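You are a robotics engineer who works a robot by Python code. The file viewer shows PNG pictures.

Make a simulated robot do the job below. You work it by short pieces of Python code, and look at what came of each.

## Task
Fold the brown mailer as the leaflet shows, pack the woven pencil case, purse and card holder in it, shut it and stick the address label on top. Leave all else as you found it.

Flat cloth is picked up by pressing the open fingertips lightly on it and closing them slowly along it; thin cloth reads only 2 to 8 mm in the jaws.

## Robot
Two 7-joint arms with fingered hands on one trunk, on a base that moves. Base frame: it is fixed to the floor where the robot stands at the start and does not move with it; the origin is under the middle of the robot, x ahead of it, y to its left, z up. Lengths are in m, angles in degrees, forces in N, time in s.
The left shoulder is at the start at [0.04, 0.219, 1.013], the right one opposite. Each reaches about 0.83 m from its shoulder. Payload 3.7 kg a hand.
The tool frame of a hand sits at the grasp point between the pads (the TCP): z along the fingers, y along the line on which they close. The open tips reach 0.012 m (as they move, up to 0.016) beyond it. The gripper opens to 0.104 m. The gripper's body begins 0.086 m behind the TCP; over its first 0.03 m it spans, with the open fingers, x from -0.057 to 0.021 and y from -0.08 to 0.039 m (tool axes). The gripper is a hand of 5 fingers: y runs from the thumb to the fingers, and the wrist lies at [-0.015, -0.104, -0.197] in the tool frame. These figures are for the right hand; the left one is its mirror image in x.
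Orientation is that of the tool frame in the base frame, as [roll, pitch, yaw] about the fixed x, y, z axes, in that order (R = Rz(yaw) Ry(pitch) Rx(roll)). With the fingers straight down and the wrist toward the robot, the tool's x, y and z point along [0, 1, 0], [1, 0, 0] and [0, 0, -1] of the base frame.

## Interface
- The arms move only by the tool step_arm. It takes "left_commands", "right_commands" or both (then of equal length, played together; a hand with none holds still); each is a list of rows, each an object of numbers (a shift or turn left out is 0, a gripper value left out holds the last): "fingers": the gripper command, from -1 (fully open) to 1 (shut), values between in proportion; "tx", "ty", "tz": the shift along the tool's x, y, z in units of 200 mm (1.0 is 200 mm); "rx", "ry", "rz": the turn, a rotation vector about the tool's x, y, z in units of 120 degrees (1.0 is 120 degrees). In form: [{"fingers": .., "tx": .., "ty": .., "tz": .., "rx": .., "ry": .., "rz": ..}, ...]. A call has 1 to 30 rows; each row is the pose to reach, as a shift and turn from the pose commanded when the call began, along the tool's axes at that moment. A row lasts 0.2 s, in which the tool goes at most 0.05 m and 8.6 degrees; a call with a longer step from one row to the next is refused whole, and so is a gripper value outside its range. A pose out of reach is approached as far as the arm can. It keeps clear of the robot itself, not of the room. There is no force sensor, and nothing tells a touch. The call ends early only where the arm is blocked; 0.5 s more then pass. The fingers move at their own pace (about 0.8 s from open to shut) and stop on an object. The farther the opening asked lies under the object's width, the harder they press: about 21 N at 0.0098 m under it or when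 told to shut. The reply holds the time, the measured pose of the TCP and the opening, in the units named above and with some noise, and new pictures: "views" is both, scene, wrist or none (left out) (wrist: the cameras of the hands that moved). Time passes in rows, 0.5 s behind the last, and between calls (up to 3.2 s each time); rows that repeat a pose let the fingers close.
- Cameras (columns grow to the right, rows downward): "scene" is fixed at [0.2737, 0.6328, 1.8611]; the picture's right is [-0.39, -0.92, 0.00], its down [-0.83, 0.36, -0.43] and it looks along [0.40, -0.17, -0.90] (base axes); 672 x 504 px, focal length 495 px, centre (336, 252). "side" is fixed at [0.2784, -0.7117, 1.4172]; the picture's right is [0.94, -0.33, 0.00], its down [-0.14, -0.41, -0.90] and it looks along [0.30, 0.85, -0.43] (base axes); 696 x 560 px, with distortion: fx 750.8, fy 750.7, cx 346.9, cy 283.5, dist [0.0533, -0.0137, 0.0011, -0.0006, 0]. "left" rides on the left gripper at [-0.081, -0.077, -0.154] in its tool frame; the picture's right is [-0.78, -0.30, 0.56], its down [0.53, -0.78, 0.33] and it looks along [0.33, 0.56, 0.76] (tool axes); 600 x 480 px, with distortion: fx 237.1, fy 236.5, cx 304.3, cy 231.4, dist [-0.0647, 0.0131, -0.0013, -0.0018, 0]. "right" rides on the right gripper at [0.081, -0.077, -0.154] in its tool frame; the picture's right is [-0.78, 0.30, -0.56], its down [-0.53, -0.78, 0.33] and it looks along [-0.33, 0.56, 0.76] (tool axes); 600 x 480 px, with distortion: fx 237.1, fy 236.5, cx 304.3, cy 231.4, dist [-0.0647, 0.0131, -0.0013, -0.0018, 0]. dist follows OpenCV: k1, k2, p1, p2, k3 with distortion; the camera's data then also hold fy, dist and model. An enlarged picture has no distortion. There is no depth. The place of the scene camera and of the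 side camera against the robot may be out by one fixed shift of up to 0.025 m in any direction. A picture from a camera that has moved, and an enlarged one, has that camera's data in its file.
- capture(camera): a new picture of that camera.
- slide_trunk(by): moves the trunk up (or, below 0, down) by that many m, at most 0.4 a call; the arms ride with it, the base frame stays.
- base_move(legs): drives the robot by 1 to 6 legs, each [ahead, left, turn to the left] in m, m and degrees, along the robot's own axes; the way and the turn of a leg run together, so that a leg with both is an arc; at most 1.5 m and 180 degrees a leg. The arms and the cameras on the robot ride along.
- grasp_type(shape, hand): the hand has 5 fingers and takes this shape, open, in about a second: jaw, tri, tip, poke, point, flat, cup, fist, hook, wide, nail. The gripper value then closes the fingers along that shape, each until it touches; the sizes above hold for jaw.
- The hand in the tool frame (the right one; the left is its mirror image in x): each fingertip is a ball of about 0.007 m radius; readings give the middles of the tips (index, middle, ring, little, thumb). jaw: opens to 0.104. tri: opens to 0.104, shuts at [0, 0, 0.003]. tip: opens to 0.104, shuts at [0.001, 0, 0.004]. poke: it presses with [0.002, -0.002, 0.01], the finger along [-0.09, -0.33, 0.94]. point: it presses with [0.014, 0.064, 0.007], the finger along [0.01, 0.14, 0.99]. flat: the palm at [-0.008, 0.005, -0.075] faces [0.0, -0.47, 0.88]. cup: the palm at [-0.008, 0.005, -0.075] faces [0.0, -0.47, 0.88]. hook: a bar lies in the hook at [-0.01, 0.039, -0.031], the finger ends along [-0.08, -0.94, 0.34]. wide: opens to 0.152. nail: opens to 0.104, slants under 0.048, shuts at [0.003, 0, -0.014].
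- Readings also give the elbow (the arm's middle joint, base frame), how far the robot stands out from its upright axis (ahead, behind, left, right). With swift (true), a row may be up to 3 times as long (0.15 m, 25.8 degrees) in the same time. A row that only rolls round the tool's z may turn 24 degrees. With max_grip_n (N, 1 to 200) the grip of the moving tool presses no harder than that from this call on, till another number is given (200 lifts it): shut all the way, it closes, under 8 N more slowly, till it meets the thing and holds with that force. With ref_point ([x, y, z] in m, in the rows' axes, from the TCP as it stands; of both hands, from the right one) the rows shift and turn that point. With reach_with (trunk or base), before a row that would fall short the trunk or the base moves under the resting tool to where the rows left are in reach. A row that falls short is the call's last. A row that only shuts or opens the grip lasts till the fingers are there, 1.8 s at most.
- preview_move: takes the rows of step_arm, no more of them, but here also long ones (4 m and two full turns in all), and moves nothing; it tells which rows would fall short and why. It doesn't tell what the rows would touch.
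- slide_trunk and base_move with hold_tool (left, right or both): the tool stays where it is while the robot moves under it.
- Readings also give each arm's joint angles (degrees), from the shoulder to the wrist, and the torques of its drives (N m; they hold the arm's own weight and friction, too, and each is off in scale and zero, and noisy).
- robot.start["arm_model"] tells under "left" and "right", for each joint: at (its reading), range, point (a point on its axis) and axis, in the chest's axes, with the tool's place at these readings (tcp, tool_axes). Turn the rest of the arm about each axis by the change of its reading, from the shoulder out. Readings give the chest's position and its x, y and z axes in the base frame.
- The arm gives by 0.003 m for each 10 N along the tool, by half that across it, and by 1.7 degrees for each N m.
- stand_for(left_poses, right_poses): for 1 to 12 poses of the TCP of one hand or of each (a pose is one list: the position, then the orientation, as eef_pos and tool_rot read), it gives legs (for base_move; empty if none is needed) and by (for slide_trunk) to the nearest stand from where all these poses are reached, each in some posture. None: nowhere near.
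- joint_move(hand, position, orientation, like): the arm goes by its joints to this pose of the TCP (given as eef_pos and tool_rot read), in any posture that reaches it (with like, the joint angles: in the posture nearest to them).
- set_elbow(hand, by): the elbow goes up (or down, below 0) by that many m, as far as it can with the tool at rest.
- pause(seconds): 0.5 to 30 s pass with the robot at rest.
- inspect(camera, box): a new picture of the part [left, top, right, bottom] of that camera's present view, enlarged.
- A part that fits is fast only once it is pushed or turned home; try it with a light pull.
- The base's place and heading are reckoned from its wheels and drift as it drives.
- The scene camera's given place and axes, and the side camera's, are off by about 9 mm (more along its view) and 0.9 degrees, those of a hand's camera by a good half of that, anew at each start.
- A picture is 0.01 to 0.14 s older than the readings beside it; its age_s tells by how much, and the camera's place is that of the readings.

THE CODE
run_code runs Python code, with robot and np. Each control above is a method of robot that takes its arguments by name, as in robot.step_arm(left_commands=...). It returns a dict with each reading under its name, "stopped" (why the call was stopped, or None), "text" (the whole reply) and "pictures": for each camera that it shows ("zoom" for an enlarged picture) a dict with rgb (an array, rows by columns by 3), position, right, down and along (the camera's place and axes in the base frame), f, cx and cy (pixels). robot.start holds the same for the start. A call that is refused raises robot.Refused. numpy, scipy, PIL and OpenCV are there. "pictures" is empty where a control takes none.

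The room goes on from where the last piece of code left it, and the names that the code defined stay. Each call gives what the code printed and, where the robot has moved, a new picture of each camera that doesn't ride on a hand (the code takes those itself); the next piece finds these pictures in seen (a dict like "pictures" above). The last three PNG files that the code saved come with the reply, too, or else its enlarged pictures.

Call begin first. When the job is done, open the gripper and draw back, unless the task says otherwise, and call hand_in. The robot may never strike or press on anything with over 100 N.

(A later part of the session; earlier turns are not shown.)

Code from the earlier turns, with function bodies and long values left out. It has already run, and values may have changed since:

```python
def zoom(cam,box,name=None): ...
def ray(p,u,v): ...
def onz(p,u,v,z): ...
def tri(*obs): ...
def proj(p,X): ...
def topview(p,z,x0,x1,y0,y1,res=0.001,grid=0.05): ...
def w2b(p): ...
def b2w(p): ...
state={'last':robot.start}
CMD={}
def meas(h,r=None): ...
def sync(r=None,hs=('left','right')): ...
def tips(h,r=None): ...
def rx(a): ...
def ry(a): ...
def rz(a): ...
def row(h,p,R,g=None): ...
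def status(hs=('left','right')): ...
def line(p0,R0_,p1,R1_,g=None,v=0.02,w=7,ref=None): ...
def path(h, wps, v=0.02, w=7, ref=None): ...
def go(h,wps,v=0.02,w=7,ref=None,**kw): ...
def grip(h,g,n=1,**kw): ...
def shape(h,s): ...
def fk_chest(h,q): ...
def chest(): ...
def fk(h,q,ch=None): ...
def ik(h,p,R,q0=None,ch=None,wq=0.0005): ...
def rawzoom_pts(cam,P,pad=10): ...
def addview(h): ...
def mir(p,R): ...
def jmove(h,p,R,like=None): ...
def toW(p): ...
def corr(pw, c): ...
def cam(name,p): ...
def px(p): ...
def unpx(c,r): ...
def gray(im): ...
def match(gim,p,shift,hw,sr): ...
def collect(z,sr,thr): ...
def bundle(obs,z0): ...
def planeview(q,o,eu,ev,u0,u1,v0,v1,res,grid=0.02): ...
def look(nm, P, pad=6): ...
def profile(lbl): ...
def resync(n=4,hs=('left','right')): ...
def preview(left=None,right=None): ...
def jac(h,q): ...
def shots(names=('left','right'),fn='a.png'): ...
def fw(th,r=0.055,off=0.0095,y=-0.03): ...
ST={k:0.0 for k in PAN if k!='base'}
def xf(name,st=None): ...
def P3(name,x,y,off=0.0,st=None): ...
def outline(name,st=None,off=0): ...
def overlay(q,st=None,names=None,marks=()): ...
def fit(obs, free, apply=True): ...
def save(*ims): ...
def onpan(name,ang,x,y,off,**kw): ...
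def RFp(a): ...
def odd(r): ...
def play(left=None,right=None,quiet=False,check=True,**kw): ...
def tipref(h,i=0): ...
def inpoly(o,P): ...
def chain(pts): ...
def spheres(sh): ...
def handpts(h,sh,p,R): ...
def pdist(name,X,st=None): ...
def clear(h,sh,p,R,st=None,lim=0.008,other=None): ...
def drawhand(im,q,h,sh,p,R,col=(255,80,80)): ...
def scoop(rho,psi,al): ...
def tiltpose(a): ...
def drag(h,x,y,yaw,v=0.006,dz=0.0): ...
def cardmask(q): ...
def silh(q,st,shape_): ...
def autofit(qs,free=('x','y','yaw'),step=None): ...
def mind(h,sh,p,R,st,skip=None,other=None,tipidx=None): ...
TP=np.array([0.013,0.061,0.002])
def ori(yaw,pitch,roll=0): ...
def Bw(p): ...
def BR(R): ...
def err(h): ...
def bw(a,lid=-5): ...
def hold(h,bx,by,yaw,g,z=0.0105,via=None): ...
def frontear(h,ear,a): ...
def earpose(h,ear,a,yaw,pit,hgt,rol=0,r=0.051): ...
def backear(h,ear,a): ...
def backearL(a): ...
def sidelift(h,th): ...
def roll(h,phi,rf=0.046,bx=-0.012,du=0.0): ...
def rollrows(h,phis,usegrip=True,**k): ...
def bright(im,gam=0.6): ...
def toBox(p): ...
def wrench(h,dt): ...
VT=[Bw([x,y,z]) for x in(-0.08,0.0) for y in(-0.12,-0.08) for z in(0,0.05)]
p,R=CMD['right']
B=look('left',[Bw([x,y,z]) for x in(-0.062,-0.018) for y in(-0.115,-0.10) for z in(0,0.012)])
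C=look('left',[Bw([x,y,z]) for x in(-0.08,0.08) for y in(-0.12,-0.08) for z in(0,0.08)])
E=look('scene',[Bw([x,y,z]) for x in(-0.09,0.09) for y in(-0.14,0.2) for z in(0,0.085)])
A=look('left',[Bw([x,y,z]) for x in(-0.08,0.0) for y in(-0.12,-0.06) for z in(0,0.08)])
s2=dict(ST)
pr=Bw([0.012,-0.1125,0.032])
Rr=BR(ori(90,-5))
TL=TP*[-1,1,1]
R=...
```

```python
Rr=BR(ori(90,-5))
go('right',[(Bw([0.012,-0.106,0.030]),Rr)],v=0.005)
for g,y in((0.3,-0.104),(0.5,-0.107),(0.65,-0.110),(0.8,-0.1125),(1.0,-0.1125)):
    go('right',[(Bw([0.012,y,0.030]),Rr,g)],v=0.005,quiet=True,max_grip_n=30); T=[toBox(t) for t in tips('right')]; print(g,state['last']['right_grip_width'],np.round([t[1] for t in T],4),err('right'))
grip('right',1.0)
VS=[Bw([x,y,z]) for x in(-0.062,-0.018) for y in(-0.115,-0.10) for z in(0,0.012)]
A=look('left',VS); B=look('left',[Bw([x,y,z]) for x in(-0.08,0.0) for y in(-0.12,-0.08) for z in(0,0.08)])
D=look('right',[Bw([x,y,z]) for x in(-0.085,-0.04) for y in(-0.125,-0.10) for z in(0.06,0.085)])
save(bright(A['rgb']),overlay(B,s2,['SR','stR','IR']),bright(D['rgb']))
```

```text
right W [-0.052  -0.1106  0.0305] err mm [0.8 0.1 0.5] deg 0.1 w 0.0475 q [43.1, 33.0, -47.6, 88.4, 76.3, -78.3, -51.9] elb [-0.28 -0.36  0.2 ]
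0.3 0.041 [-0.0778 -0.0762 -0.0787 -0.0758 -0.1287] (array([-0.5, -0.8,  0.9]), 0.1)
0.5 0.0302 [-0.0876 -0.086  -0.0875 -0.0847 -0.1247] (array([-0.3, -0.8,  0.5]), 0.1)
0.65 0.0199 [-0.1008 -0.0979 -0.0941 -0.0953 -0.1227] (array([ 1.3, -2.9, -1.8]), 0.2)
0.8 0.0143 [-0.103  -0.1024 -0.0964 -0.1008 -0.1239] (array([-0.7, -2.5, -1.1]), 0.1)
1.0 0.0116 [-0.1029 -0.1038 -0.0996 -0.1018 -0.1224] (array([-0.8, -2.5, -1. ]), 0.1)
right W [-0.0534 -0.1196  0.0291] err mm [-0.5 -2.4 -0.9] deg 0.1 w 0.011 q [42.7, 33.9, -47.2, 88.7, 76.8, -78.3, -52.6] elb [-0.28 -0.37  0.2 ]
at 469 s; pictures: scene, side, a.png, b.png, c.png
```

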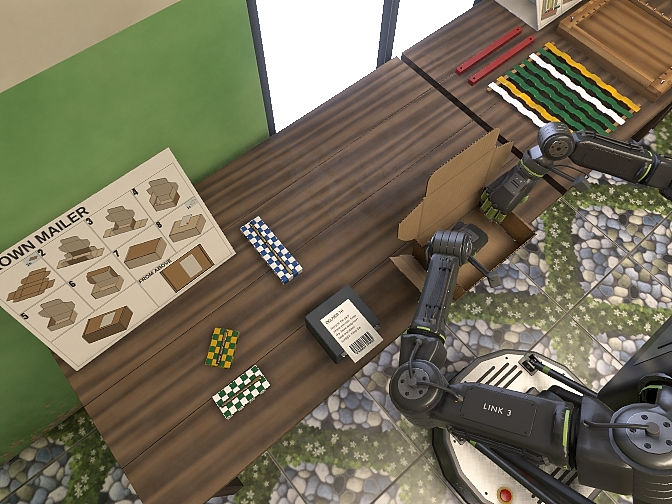

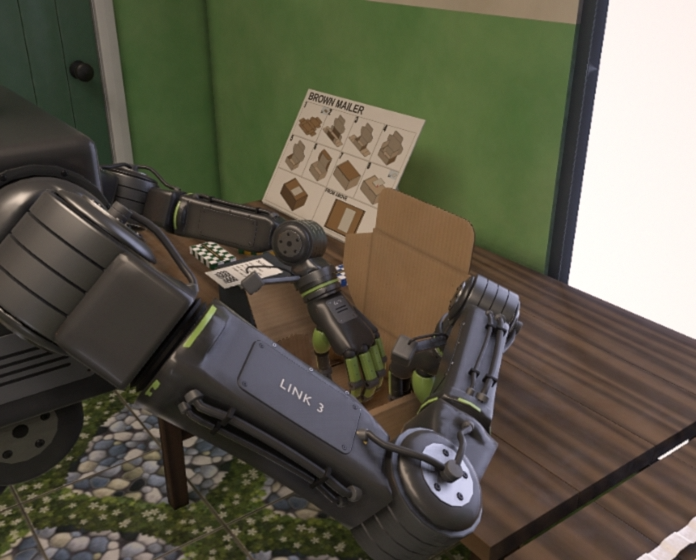

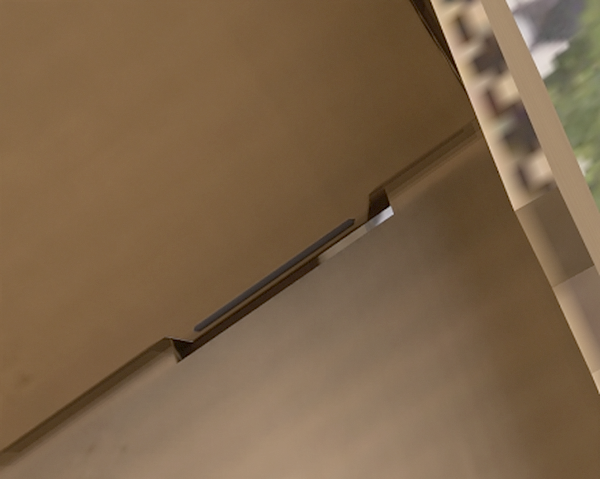

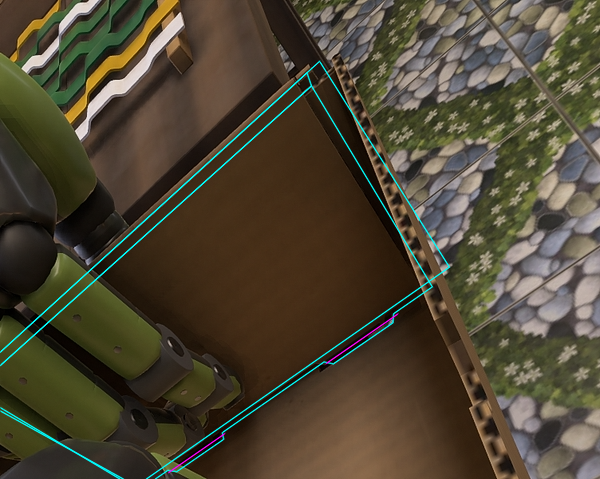

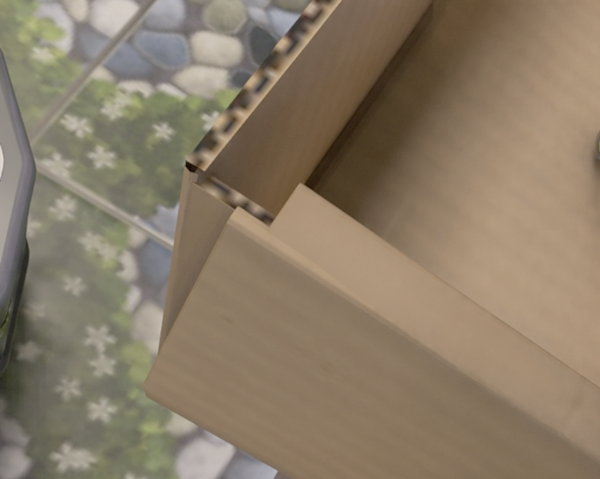

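```python
ST.update(SR=90,stR=75,IR=105,eFR=90,eBR=90,F=86,B=85,y=ST['y']-0.002)
p,R=CMD['left']
go('left',[(p+[0,0,0.02],R),(p+[0,0.0,0.13],R),(p+[-0.02,0.02,0.19],BR(ori(-50,5)))],v=0.025)
shape('left','point')
p,R=CMD['right']
go('right',[(p+[0.042,-0.05,0.0],R)],v=0.006)
ST['x']+=0.042; ST['y']-=0.048
A=look('left',[Bw([x,y,z]) for x in(-0.08,0.08) for y in(-0.12,0.12) for z in(0,0.08)])
E=look('scene',[Bw([x,y,z]) for x in(-0.09,0.09) for y in(-0.14,0.2) for z in(0,0.085)])
D=look('right',[Bw([x,y,z]) for x in(-0.085,0) for y in(-0.125,0.12) for z in(0.0,0.085)])
save(overlay(A),overlay(E),overlay(D))
```

```text
left W [-0.0929  0.0474  0.2   ] err mm [ 0.3  0.7 -0.5] deg 0.1 w 0.0398 q [69.7, 40.1, -68.3, 122.7, 61.5, -67.6, 28.6] elb [-0.24  0.43  0.31]
right W [-0.0113 -0.1688  0.0308] err mm [-0.4 -1.5  0.8] deg 0.2 w 0.0089 q [46.8, 33.9, -45.1, 75.8, 80.7, -80.9, -64.0] elb [-0.27 -0.37  0.22]
at 476 s; pictures: scene, side, a.png, b.png, c.png
```

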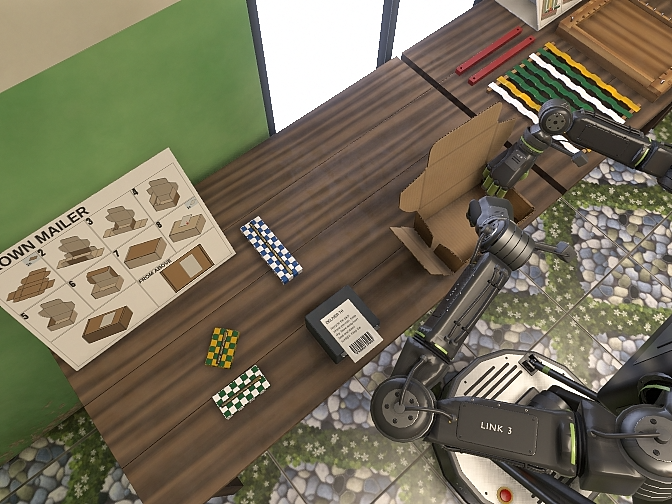

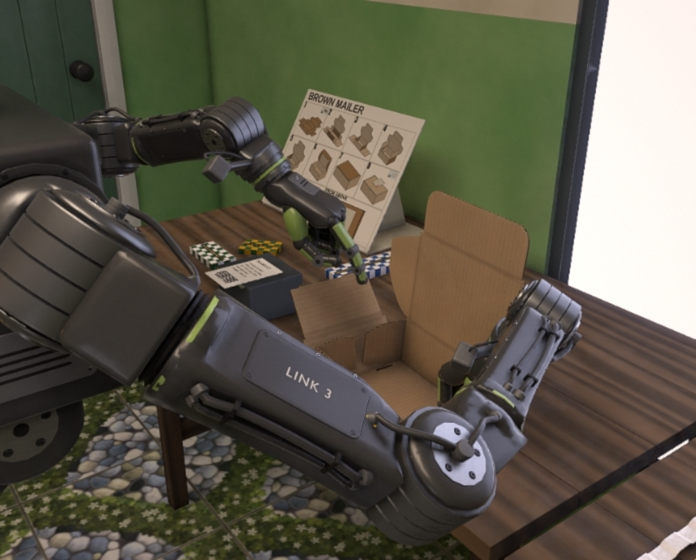

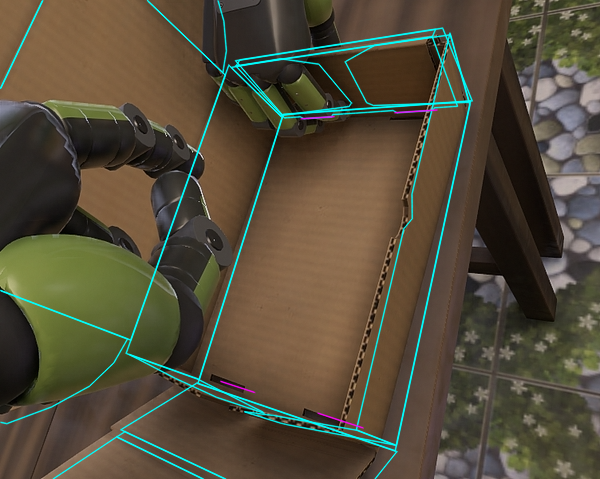

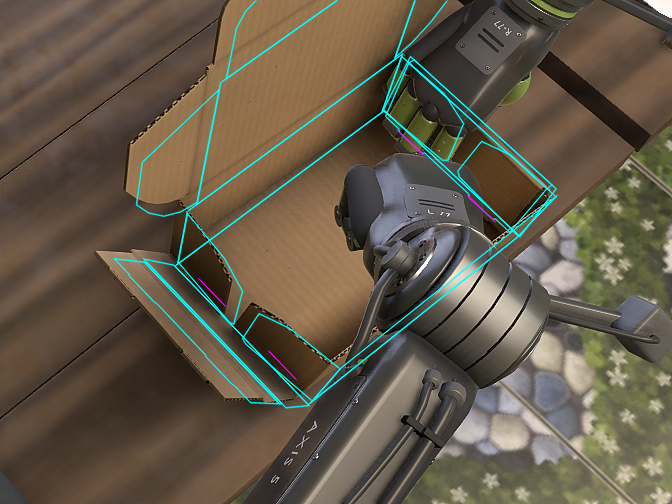

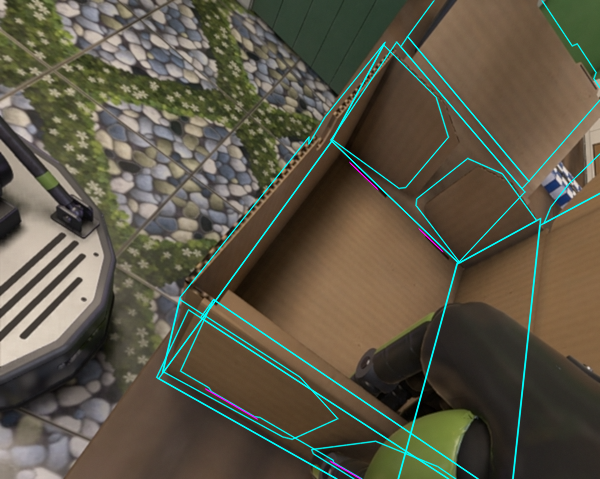

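```python
fit([(A,'base',-0.039,-0.1095,408,118),(A,'base',0.039,0.1095,228,383),(A,'base',-0.039,0.1095,323,418),(D,'base',-0.039,0.1095,372,183),(D,'base',0.074,0.116,467,268),(E,'SR',-0.075,-0.191,555,190)],['x','y','yaw'])
TL=tipref('left'); print(TL)
Rl=BR(ori(-35,8)); c=Bw([-0.045,-0.1105,0.100])
go('left',[(c+[0,0,0.04],Rl),(c,Rl)],ref=TL,v=0.02)
VS=[Bw([x,y,z]) for x in(-0.062,-0.018) for y in(-0.115,-0.10) for z in(0,0.012)]
A=look('left',[Bw([x,y,z]) for x in(-0.08,0.0) for y in(-0.125,-0.09) for z in(0,0.11)])
D=look('right',[Bw([x,y,z]) for x in(-0.085,-0.02) for y in(-0.125,-0.10) for z in(0.06,0.11)])
save(overlay(A,None,['base','SR','stR','IR'],[tips('left')[0]]),overlay(D,None,['SR','stR','IR'],[tips('left')[0]]))
```

```text
{'x': -0.0145, 'y': -0.0535, 'yaw': -3.1248} res [ 3.3 -3.2 -1.4 -0.3  1.6  1.2  0.8  0.5 -2.5  1.  -5.5 -0.5]
[-0.0135  0.0617 -0.0006]
left W [-0.1046 -0.114   0.09  ] err mm [ 0.5 -0.9 -0.9] deg 0.3 w 0.0 q [58.8, 10.2, -83.0, 106.8, 24.0, -72.7, 56.8] elb [-0.21  0.27  0.23]
at 478 s; pictures: scene, side, a.png, b.png
```

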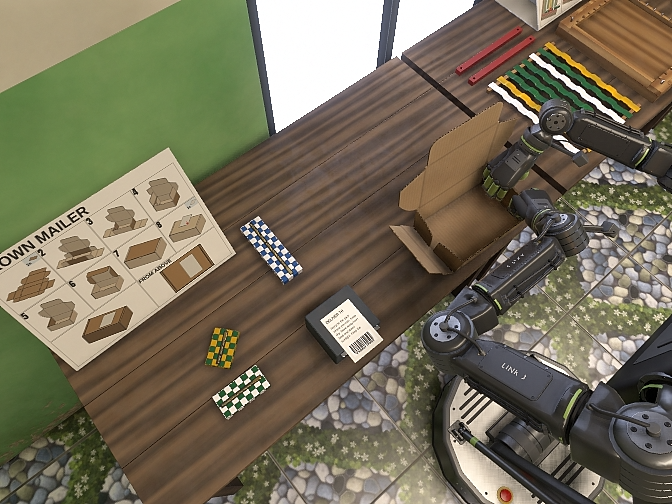

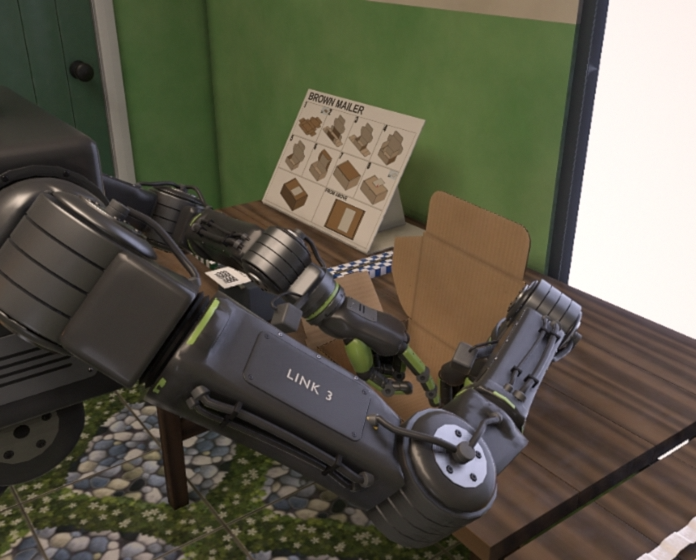

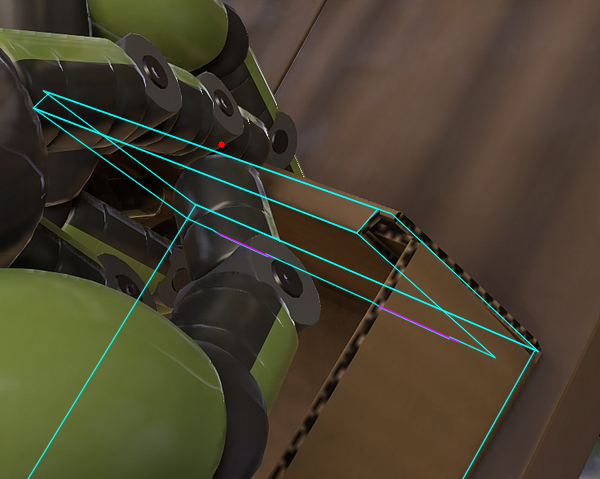

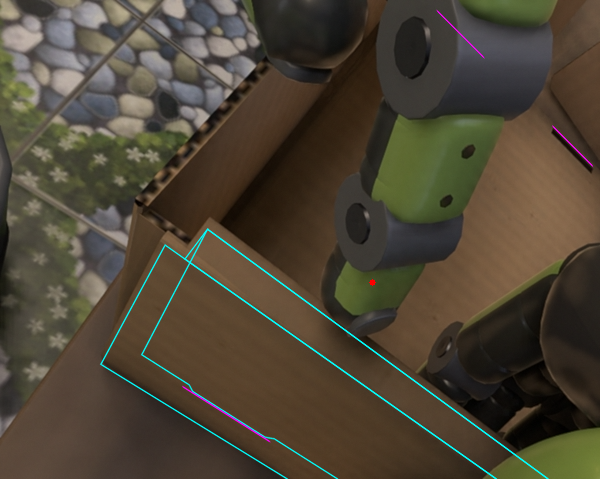

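```python
grip('right',1.0,max_grip_n=10)
go('left',[(Bw([-0.045,-0.1105,0.092]),Rl)],ref=TL,v=0.004,quiet=True); t0=np.array(state['last']['left_joint torques'])
for z in(0.088,0.085,0.082,0.079,0.076):
    go('left',[(Bw([-0.045,-0.1105,z]),Rl)],ref=TL,v=0.004,quiet=True)
    F=wrench('left',np.array(state['last']['left_joint torques'])-t0)[:3]
    print(z,toBox(tips('left')[0]),err('left'),np.round(F,1),state['last']['right_grip_width'])
    if np.linalg.norm(F)>24: break
D2=look('right',[Bw([x,y,z]) for x in(-0.085,-0.02) for y in(-0.125,-0.10) for z in(0.06,0.11)])
E=look('scene',[Bw([x,y,z]) for x in(-0.08,0.08) for y in(-0.125,-0.08) for z in(0,0.085)])
save(D2['rgb'],E['rgb'])
```

```text
right W [-0.0112 -0.1688  0.0303] err mm [-0.3 -1.6  0.3] deg 0.2 w 0.0091 q [46.8, 33.9, -45.1, 76.1, 80.7, -80.9, -63.8] elb [-0.27 -0.37  0.22]
0.088 [-0.0443 -0.112   0.0872] (array([ 0.5, -0.1,  0.4]), 0.3) [-1.4 -1.2  0. ] 0.0084
0.085 [-0.0441 -0.1127  0.0847] (array([ 0.8, -0.7,  0.6]), 0.4) [-1.  -0.9 -2.9] 0.0084
0.082 [-0.043  -0.1133  0.0851] (array([ 0.4, -0.7,  2.3]), 0.7) [-0.3  0.7 -4.7] 0.0084
0.079 [-0.0431 -0.1151  0.0848] (array([ 0.6, -1.5,  3.5]), 1.2) [ 0.1  0.8 -8.2] 0.0084
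0.076 [-0.0436 -0.1144  0.0846] (array([ 1. , -1.9,  5.7]), 1.5) [-1.1  1.8 -9.5] 0.0084
at 483 s; pictures: scene, side, a.png, b.png
```

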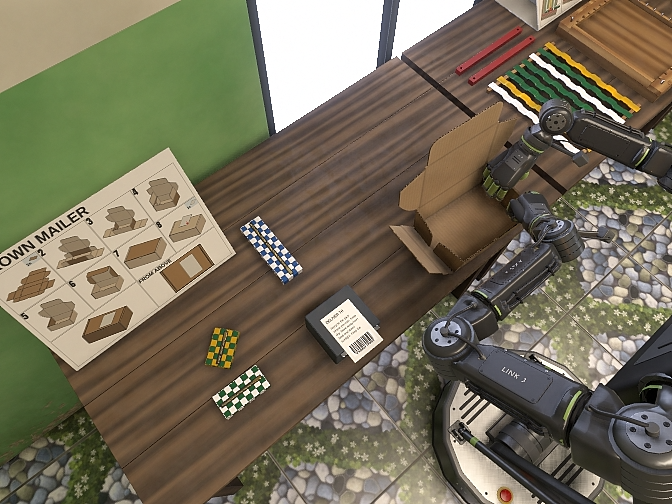

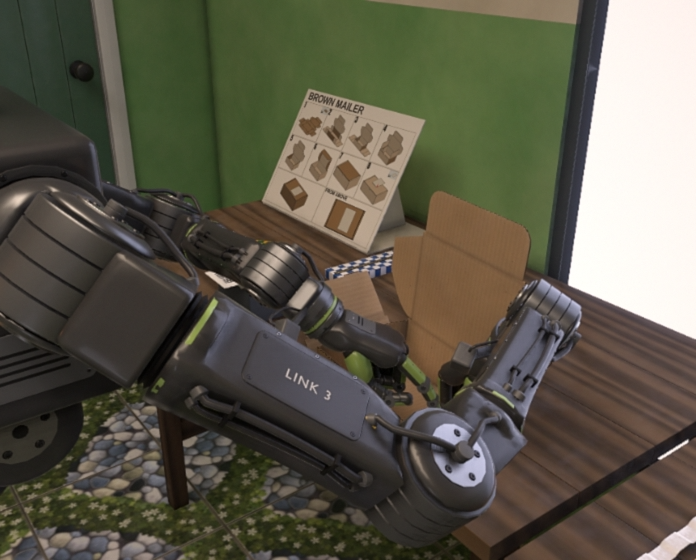

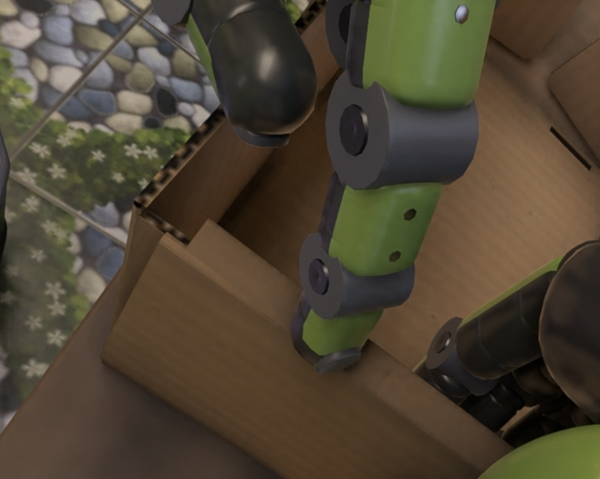

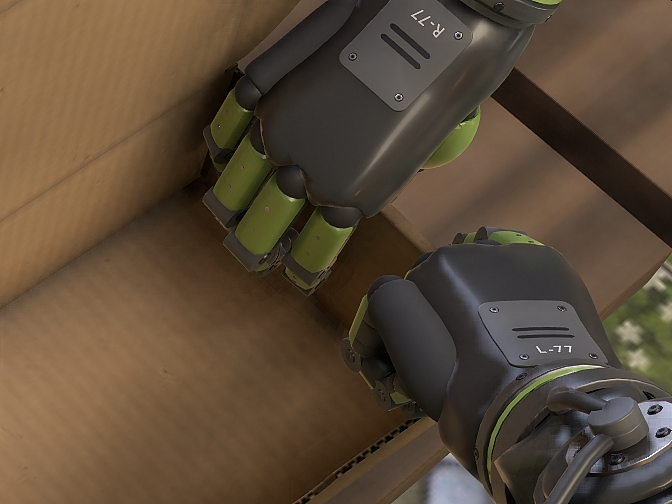

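```python
Rl=BR(ori(-22,-8))
go('left',[(Bw([-0.045,-0.1105,0.097]),CMD['left'][1]),(Bw([-0.047,-0.1065,0.095]),Rl)],ref=TL,v=0.006,quiet=True); 
go('left',[(Bw([-0.047,-0.1065,0.091]),Rl)],ref=TL,v=0.004,quiet=True); t0=np.array(state['last']['left_joint torques']); print(toBox(tips('left')[0]))
for z in(0.087,0.084,0.081,0.078,0.075,0.072):
    y=-0.1065+np.clip(-0.1085-toBox(tips('left')[0])[1],-0.002,0.003)*0.7
    go('left',[(Bw([-0.047,y,z]),Rl)],ref=TL,v=0.004,quiet=True)
    F=wrench('left',np.array(state['last']['left_joint torques'])-t0)[:3]
    print(z,toBox(tips('left')[0]),err('left'),np.round(F,1),state['last']['right_grip_width'])
    if np.linalg.norm(F)>24 or toBox(tips('left')[0])[2]<0.080: break
D2=look('right',[Bw([x,y,z]) for x in(-0.085,-0.02) for y in(-0.125,-0.10) for z in(0.06,0.11)])
E=look('scene',[Bw([x,y,z]) for x in(-0.08,0.08) for y in(-0.125,-0.08) for z in(0,0.085)])
save(D2['rgb'],bright(E['rgb']))
```

```text
[-0.0461 -0.1058  0.0889]
0.087 [-0.0463 -0.1079  0.0887] (array([-0. , -0.6,  2.2]), 0.2) [-1.8  4.3 -2.4] 0.0083
0.084 [-0.047  -0.1086  0.0881] (array([ 0.3, -0.8,  3.5]), 0.7) [-0.5  0.6 -6.5] 0.0083
0.081 [-0.0461 -0.1101  0.0875] (array([-0.7, -2.3,  5.9]), 1.3) [  1.    2.1 -10.8] 0.0083
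0.078 [-0.045  -0.1101  0.0898] (array([ 0.3, -3.6,  8.7]), 1.9) [  0.6   1.8 -14.7] 0.0083
0.075 [-0.0463 -0.1101  0.0854] (array([ 0.4, -3. ,  9.1]), 2.6) [  2.8   1.4 -18.8] 0.0083
0.072 [-0.0452 -0.1097  0.0871] (array([-0.3, -3.4, 11.5]), 3.0) [  2.2   1.7 -20.5] 0.0083
at 490 s; pictures: scene, side, a.png, b.png
```

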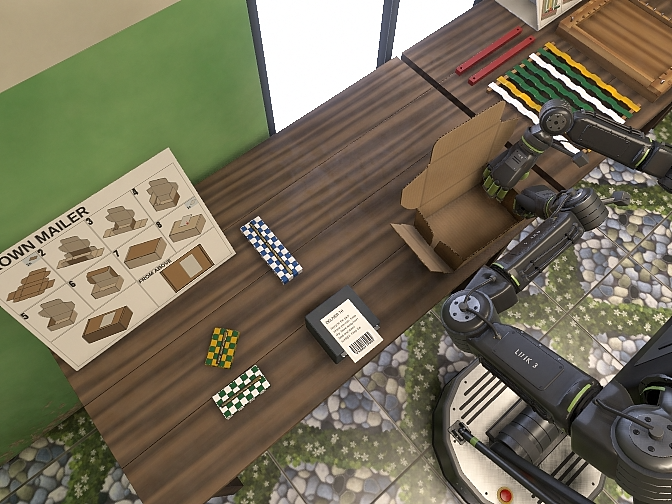

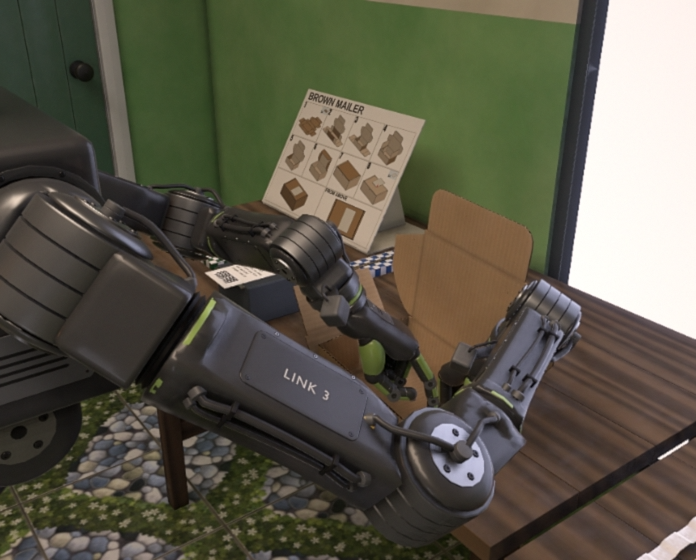

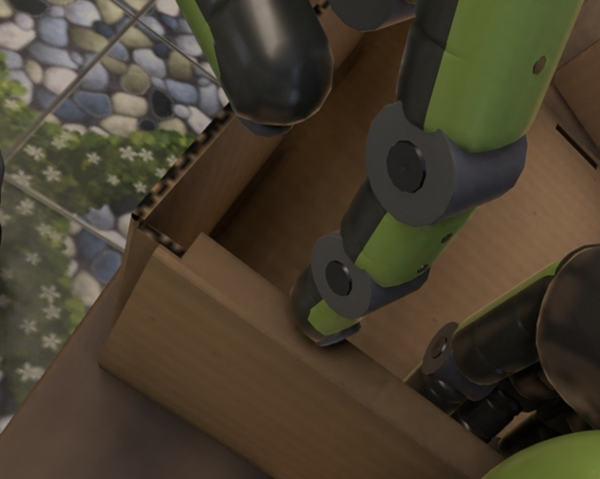

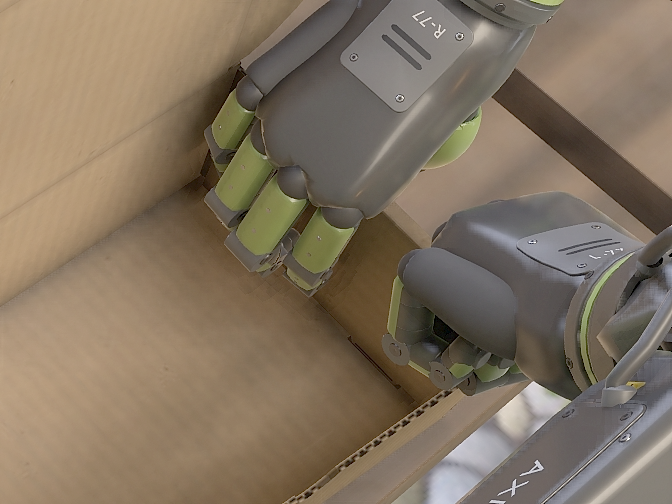

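```python
VSs=[Bw([x,y,z]) for x in(-0.065,-0.015) for y in(-0.115,-0.095) for z in(0,0.012)]
A=look('scene',VSs)
for g in(0.8,0.7):
    grip('right',g,quiet=True); print(state['last']['right_grip_width'],toBox(tips('left')[0]))
D2=look('right',[Bw([x,y,z]) for x in(-0.085,-0.02) for y in(-0.125,-0.10) for z in(0.06,0.11)])
go('left',[(Bw([-0.047,-0.1065,0.10]),Rl),(Bw([-0.047,-0.08,0.14]),Rl)],ref=TL,v=0.006)
grip('right',0.3,quiet=True)
go('left',[(Bw([-0.02,0.06,0.17]),BR(ori(-80,0)))],v=0.025)
B=look('left',VSs)
C=look('left',[Bw([x,y,z]) for x in(-0.08,0.08) for y in(-0.125,-0.08) for z in(0,0.085)])
save(D2['rgb'],bright(B['rgb']),bright(C['rgb']))
```

```text
0.0088 [-0.0459 -0.1106  0.0846]
0.0149 [-0.0457 -0.1091  0.0862]
left W [-0.1151 -0.0946  0.1479] err mm [ 0.3 -2.  -0.1] deg 0.2 w 0.096 q [65.7, 3.2, -73.4, 103.2, 41.6, -96.3, 61.4] elb [-0.19  0.23  0.27]
left W [-0.0321  0.0084  0.1709] err mm [-0.9  0.9  0.9] deg 0.4 w 0.096 q [67.7, 23.2, -62.5, 89.4, 84.0, -73.0, -25.5] elb [-0.2   0.34  0.29]
at 499 s; pictures: scene, side, a.png, b.png, c.png
```

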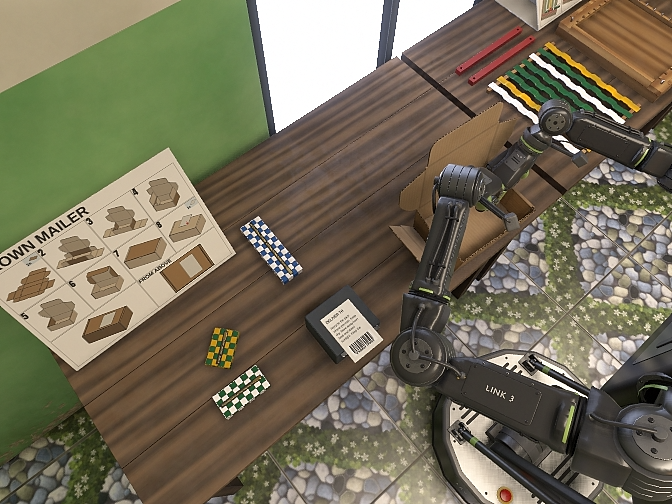

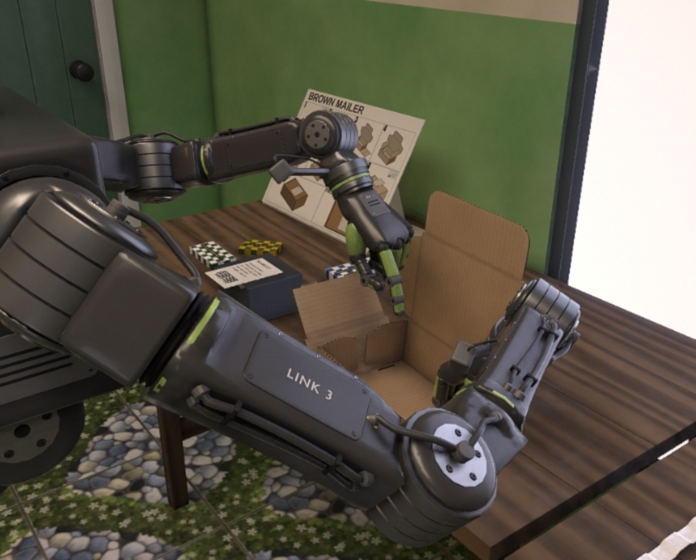

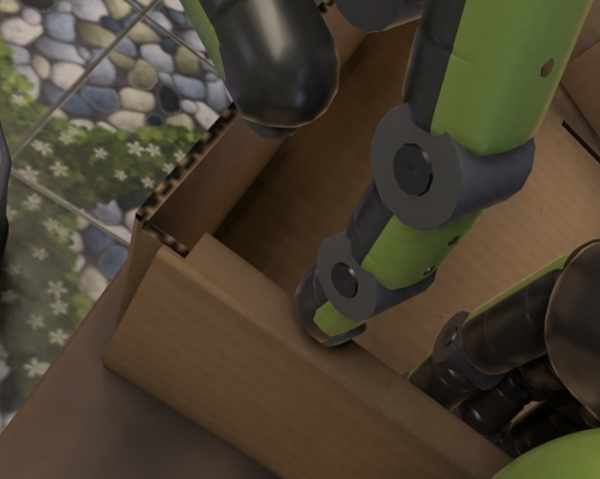

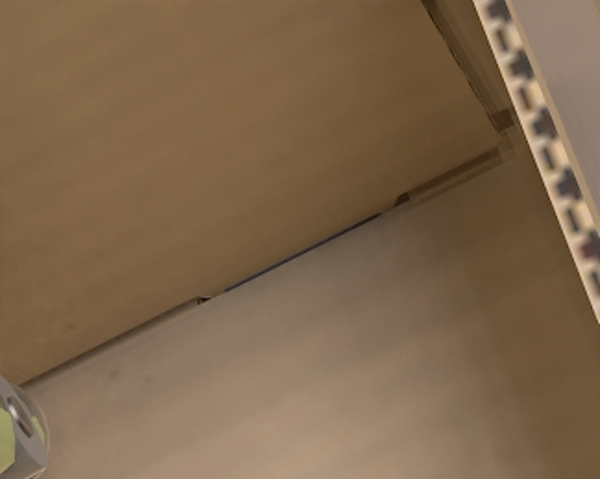

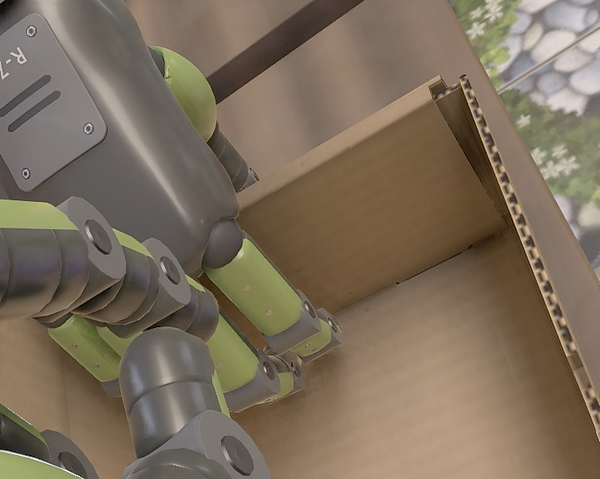

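```python
ST.update(stR=88,IR=92)
go('left',[([-0.05,0.2,0.22],BR(ori(-85,15)))],v=0.025)
shape('left','jaw'); grip('left',0.0,quiet=True)
grip('right',0.2,quiet=True,max_grip_n=200)
p,R=CMD['right']
go('right',[(p+[0,0,0.085],R)],v=0.015,quiet=True)
hold('right',-0.012,-0.04,82,0.2)
A=look('right',VL2:=[Bw([x,y,z]) for x in(-0.09,0.09) for y in(0.22,0.05) for z in(0,0.14)])
C=look('left',[Bw([x,y,z]) for x in(-0.09,0.09) for y in(0.2,-0.12) for z in(0,0.1)]); D=look('scene',[Bw([x,y,z]) for x in(-0.09,0.09) for y in(-0.14,0.2) for z in(0,0.085)])
save(overlay(A),overlay(C),overlay(D))
```

```text
left W [-0.0516  0.1987  0.2195] err mm [-1.6 -1.3 -0.5] deg 0.2 w 0.096 q [57.2, 51.2, -43.7, 93.1, 112.8, -79.1, -54.4] elb [-0.29  0.47  0.29]
right W [-0.0276 -0.0923  0.0161] err mm [1.  0.5 5.6] deg 0.2 w 0.0425 q [40.9, 30.8, -45.9, 84.7, 74.7, -70.1, -47.3] elb [-0.28 -0.35  0.19]
[0.0125 0.013  0.0169 0.0286 0.0132]
at 511 s; pictures: scene, side, a.png, b.png, c.png
```

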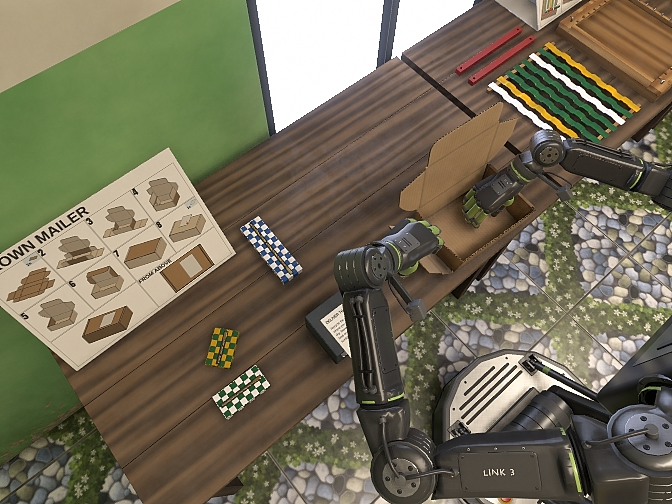

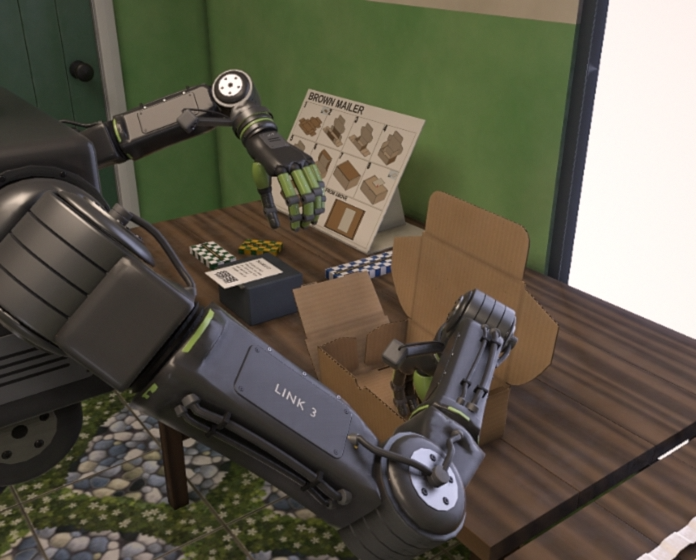

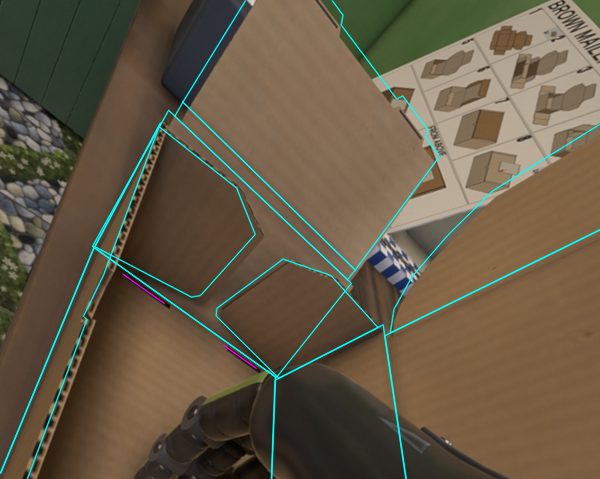

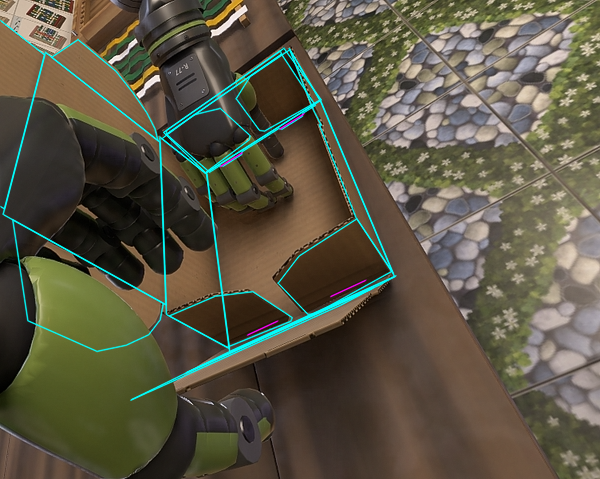

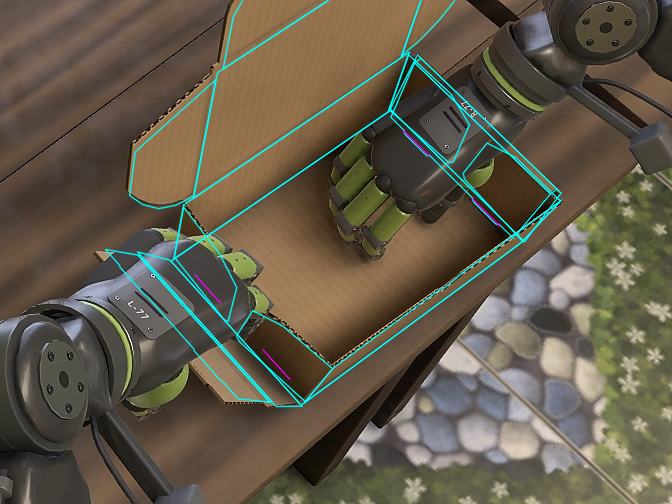

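```python
ST.update(SL=51,y=ST['y']+0.001)
def roll(h,phi,rf=0.046,bx=0.002,du=0.0):
    s=1 if h=='left' else -1; n='L' if s==1 else 'R'
    s2=dict(ST); w=90+min(phi,0); ph=max(phi,0)
    a1=np.interp(ph,[0,90,180],[0,50,82]); s2['S'+n]=w; s2['st'+n]=a1; s2['I'+n]=ph-a1
    if w>85: s2['eF'+n]=90; s2['eB'+n]=90
    f=P3('I'+n,bx,s*(0.198+rf),-0.009,s2)
    zt=np.interp(phi,[60,90,135,180],[0.06,0.055,0.044,0.034])
    t=Bw([bx,s*(0.116+0.0095-du),zt])
    inw=BR(np.eye(3))@np.array([0,-s,0.])
    if phi<60:
        pit=np.interp(phi,[-50,-10,20],[30,38,46]); sep=np.interp(phi,[30,60],[0.067,0.071]); ey=inw*np.cos(np.radians(pit))+np.array([0,0,1])*np.sin(np.radians(pit))
        f=f-inw*np.interp(phi,[-50,-10,20],[0.02,0.006,0]); t=f-ey*sep
    d=f-t; sep=np.linalg.norm(d); pit=np.degrees(np.arcsin(d[2]/sep))
    R=BR(ori(-s*90,pit)); g=1-(sep-0.015)/0.052
    return (f+t)/2-R[:,2]*0.003,R,float(np.clip(g,-1,1)),s2,pit
oth=('right','jaw0',*meas('right')); q=state['last']['left_joint angles']
for a in(-48,-39,-25,-10,0,20,40,60,90,110,135):
    p,R,g,s2,pit=roll('left',a)
    if a<-39: s2['SL']=51
    q,er,_=ik('left',p,R,q); print(a,round(pit),round(g,2),np.round(q),round(er,3),np.round(fk('left',q)[2][5],2),clear('left','jaw0',p,R,s2,0.025,oth))
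```

```text
-48 30 -0.0 [ 49.  34. -41.  48. 118. -88. -96.] 0.0 [0.03 0.4  0.18] {'IL:i': 20, 'IL:l': 25, 'IL:m': 11, 'IL:r': 14, 'disp:t': 12}
-39 32 -0.0 [ 48.  34. -41.  52. 120. -87. -94.] 0.0 [0.03 0.39 0.19] {'IL:i': 0, 'IL:l': 5, 'IL:m': -7, 'IL:r': -4}
-25 35 -0.0 [ 47.  33. -40.  57. 121. -84. -90.] 0.0 [0.03 0.36 0.2 ] {'IL:i': 3, 'IL:l': 9, 'IL:m': -4, 'IL:r': 0}
-10 38 -0.0 [ 46.  31. -39.  61. 122. -80. -87.] 0.0 [0.02 0.33 0.2 ] {'IL:i': 3, 'IL:l': 11, 'IL:m': -2, 'IL:r': 2}
0 41 -0.0 [ 45.  28. -39.  61. 122. -78. -87.] 0.0 [0.02 0.31 0.19] {'IL:i': 4, 'IL:l': 12, 'IL:m': 0, 'IL:r': 4}
20 46 -0.0 [ 44.  25. -38.  59. 125. -78. -90.] 0.0 [0.02 0.29 0.17] {'IL:i': 0, 'IL:l': 13, 'IL:m': -1, 'IL:r': 3}
40 46 -0.03 [ 43.  23. -38.  59. 124. -76. -91.] 0.0 [0.02 0.28 0.16] {'IL:i': 0, 'IL:l': 15, 'IL:m': -1, 'IL:r': 3, 'IL:t': 17, 'SL:t': 13, 'eBL:t': 20, 'eFL:t': 22, 'stL:t': 13}
60 48 -0.1 [ 43.  21. -38.  56. 124. -76. -94.] 0.0 [0.02 0.27 0.14] {'DL:palm': 25, 'IL:i': -1, 'IL:l': 14, 'IL:m': -2, 'IL:r': 2, 'IL:t': 14, 'SL:t': -1, 'disp:wrist': 23, 'eBL:t': 5, 'eFL:t': 7, 'stL:t': 7}
90 30 -0.06 [ 47.  24. -47.  66. 111. -69. -80.] 0.0 [0.02 0.23 0.19] {'DL:palm': 24, 'IL:i': -1, 'IL:l': 13, 'IL:m': -2, 'IL:r': 2, 'IL:t': 18, 'SL:t': 0, 'eBL:t': 5, 'eFL:t': 7, 'stL:t': 11}
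110 20 0.02 [ 50.  24. -52.  68. 103. -68. -72.] 0.0 [0.02 0.21 0.21] {'DL:palm': 24, 'IL:i': 0, 'IL:l': 13, 'IL:m': -1, 'IL:r': 3, 'IL:t': 21, 'SL:t': 1, 'eBL:t': 6, 'eFL:t': 8, 'lid:palm': 24, 'stL:t': 14}
135 10 0.22 [ 54.  23. -58.  70.  95. -68. -64.] 0.0 [0.02 0.18 0.23] {'DL:palm': 24, 'IL:i': 4, 'IL:l': 15, 'IL:m': 4, 'IL:r': 7, 'IL:t': 22, 'SL:t': 6, 'eBL:t': 10, 'eFL:t': 12, 'lid:l': 24, 'lid:palm': 23, 'other m/m': 25, 'stL:t': 15}
at 511 s; pictures: none, as the robot has not moved
```

```python
p,R,g,_,_=roll('left',-46)
pre=[(p+[0,0.0,0.11],R),(p,R)]
for x in path('left',pre,v=0.02): print(clear('left','jaw0',x[0],x[1],None,0.012,oth),end='')
go('left',pre,v=0.02)
go('left',rollrows('left',list(range(-40,1,5))+list(range(10,91,10)),False),v=0.009)
A=look('right',VL2); sA=roll('left',90)[3]
rows=[(p,R,max(g,0.0)) for p,R,g in rollrows('left',[100,110,120,130,140])]
go('left',rows,v=0.006,max_grip_n=30)
B=look('right',VL2); sB=roll('left',140)[3]; print([toBox(t) for t in tips('left')],state['last']['left_grip_width'])
save(overlay(A,sA,['base','SL','stL','IL']),overlay(B,sB,['base','SL','stL','IL']))
```

```text
{}{}{}{}{}{}{}{'IL:i': 11, 'IL:m': 9, 'IL:r': 9}{'IL:i': 9, 'IL:m': 4, 'IL:r': 6}{'IL:m': 7, 'IL:r': 10}left W [0.0016 0.2112 0.07  ] err mm [-0.2  1.   0.6] deg 0.4 w 0.0514 q [48.8, 34.1, -41.3, 50.2, 118.9, -87.3, -95.1] elb [-0.27  0.4   0.23]
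left W [-0.007   0.0437  0.0766] err mm [ 0.2 -0.2  1.5] deg 0.3 w 0.0524 q [47.4, 24.1, -48.0, 65.9, 112.1, -68.6, -79.7] elb [-0.25  0.35  0.21]
left W [-0.0081  0.0453  0.0516] err mm [-1.  -1.6  2.3] deg 0.2 w 0.0386 q [56.3, 23.6, -61.6, 71.0, 94.8, -66.7, -61.8] elb [-0.23  0.35  0.24]
[array([-0.0052,  0.0717,  0.0517]), array([0.0123, 0.0695, 0.052 ]), array([0.0282, 0.0737, 0.0539]), array([0.0442, 0.0737, 0.0674]), array([0.0015, 0.1209, 0.0464])] 0.0386
at 523 s; pictures: scene, side, a.png, b.png
```

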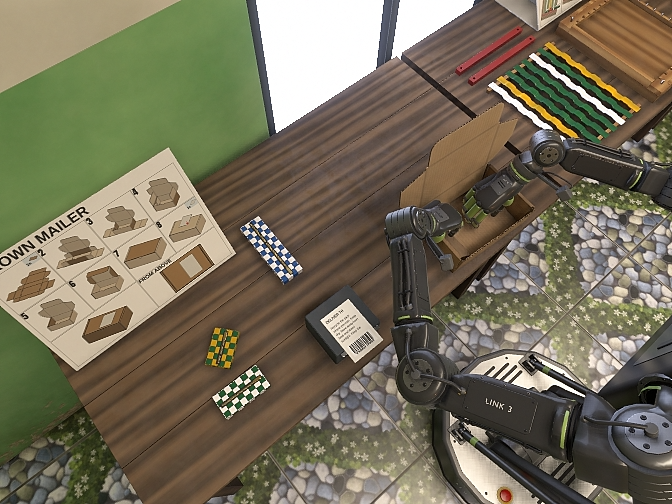

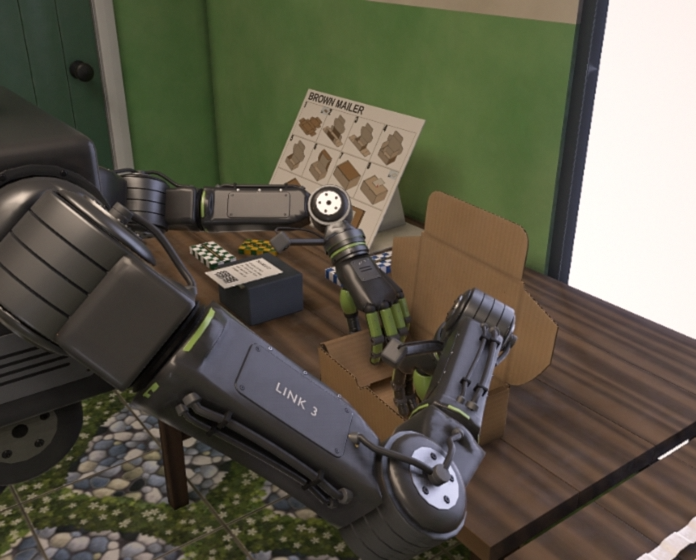

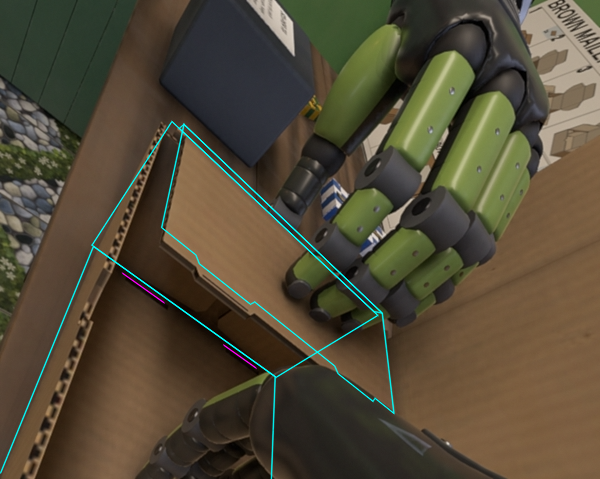

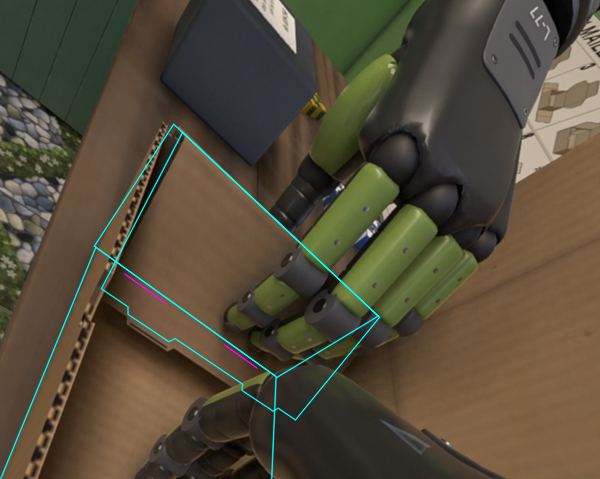

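```python
ST['y']-=0.0015
Rl=BR(ori(-90,-5))
go('left',[(Bw([0.008,0.103,0.030]),Rl,0.2)],v=0.004,w=3,max_grip_n=30)
for g,y in((0.3,0.104),(0.5,0.107),(0.65,0.110),(0.8,0.1125),(1.0,0.1125)):
    go('left',[(Bw([0.008,y,0.030]),Rl,g)],v=0.005,quiet=True,max_grip_n=30); T=[toBox(t) for t in tips('left')]; print(g,state['last']['left_grip_width'],np.round([t[1] for t in T],4),err('left'))
grip('left',1.0)
VSl=[Bw([x,y,z]) for x in(-0.062,-0.018) for y in(0.115,0.10) for z in(0,0.012)]
A=look('right',VSl); B=look('right',[Bw([x,y,z]) for x in(-0.08,0.08) for y in(0.12,0.08) for z in(0,0.08)])
D=look('left',[Bw([x,y,z]) for x in(-0.085,-0.02) for y in(0.125,0.10) for z in(0.06,0.11)])
ST.update(SL=90,stL=78,IL=102,eFL=90,eBL=90)
save(bright(A['rgb']),overlay(B,None,['SL','stL','IL']),overlay(D,None,['SL','stL','IL']))
```

```text
left W [-0.0004  0.0475  0.0298] err mm [ 0.5 -1.  -0.2] deg 0.2 w 0.0402 q [60.5, 19.2, -68.1, 67.9, 85.8, -69.3, -54.7] elb [-0.21  0.32  0.25]
0.3 0.0363 [0.0784 0.0783 0.0793 0.0781 0.126 ] (array([-0.1,  0.7,  1.2]), 0.2)
0.5 0.0292 [0.0869 0.0856 0.086  0.0846 0.1243] (array([ 0.6,  1.2, -0. ]), 0.2)
0.65 0.0233 [0.0901 0.0902 0.0894 0.0917 0.1243] (array([-0.3, -0.3, -0.2]), 0.2)
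0.8 0.0192 [0.0988 0.0989 0.0989 0.0972 0.1239] (array([ 0.7,  2.1, -0.9]), 0.2)
1.0 0.0141 [0.1022 0.1019 0.1011 0.1006 0.1223] (array([-0.6,  2.8, -0. ]), 0.3)
left W [-0.0009  0.0605  0.0301] err mm [-0.5  2.6  0.1] deg 0.3 w 0.0134 q [60.2, 20.5, -67.7, 68.0, 86.1, -69.6, -55.8] elb [-0.21  0.33  0.25]
at 530 s; pictures: scene, side, a.png, b.png, c.png
```

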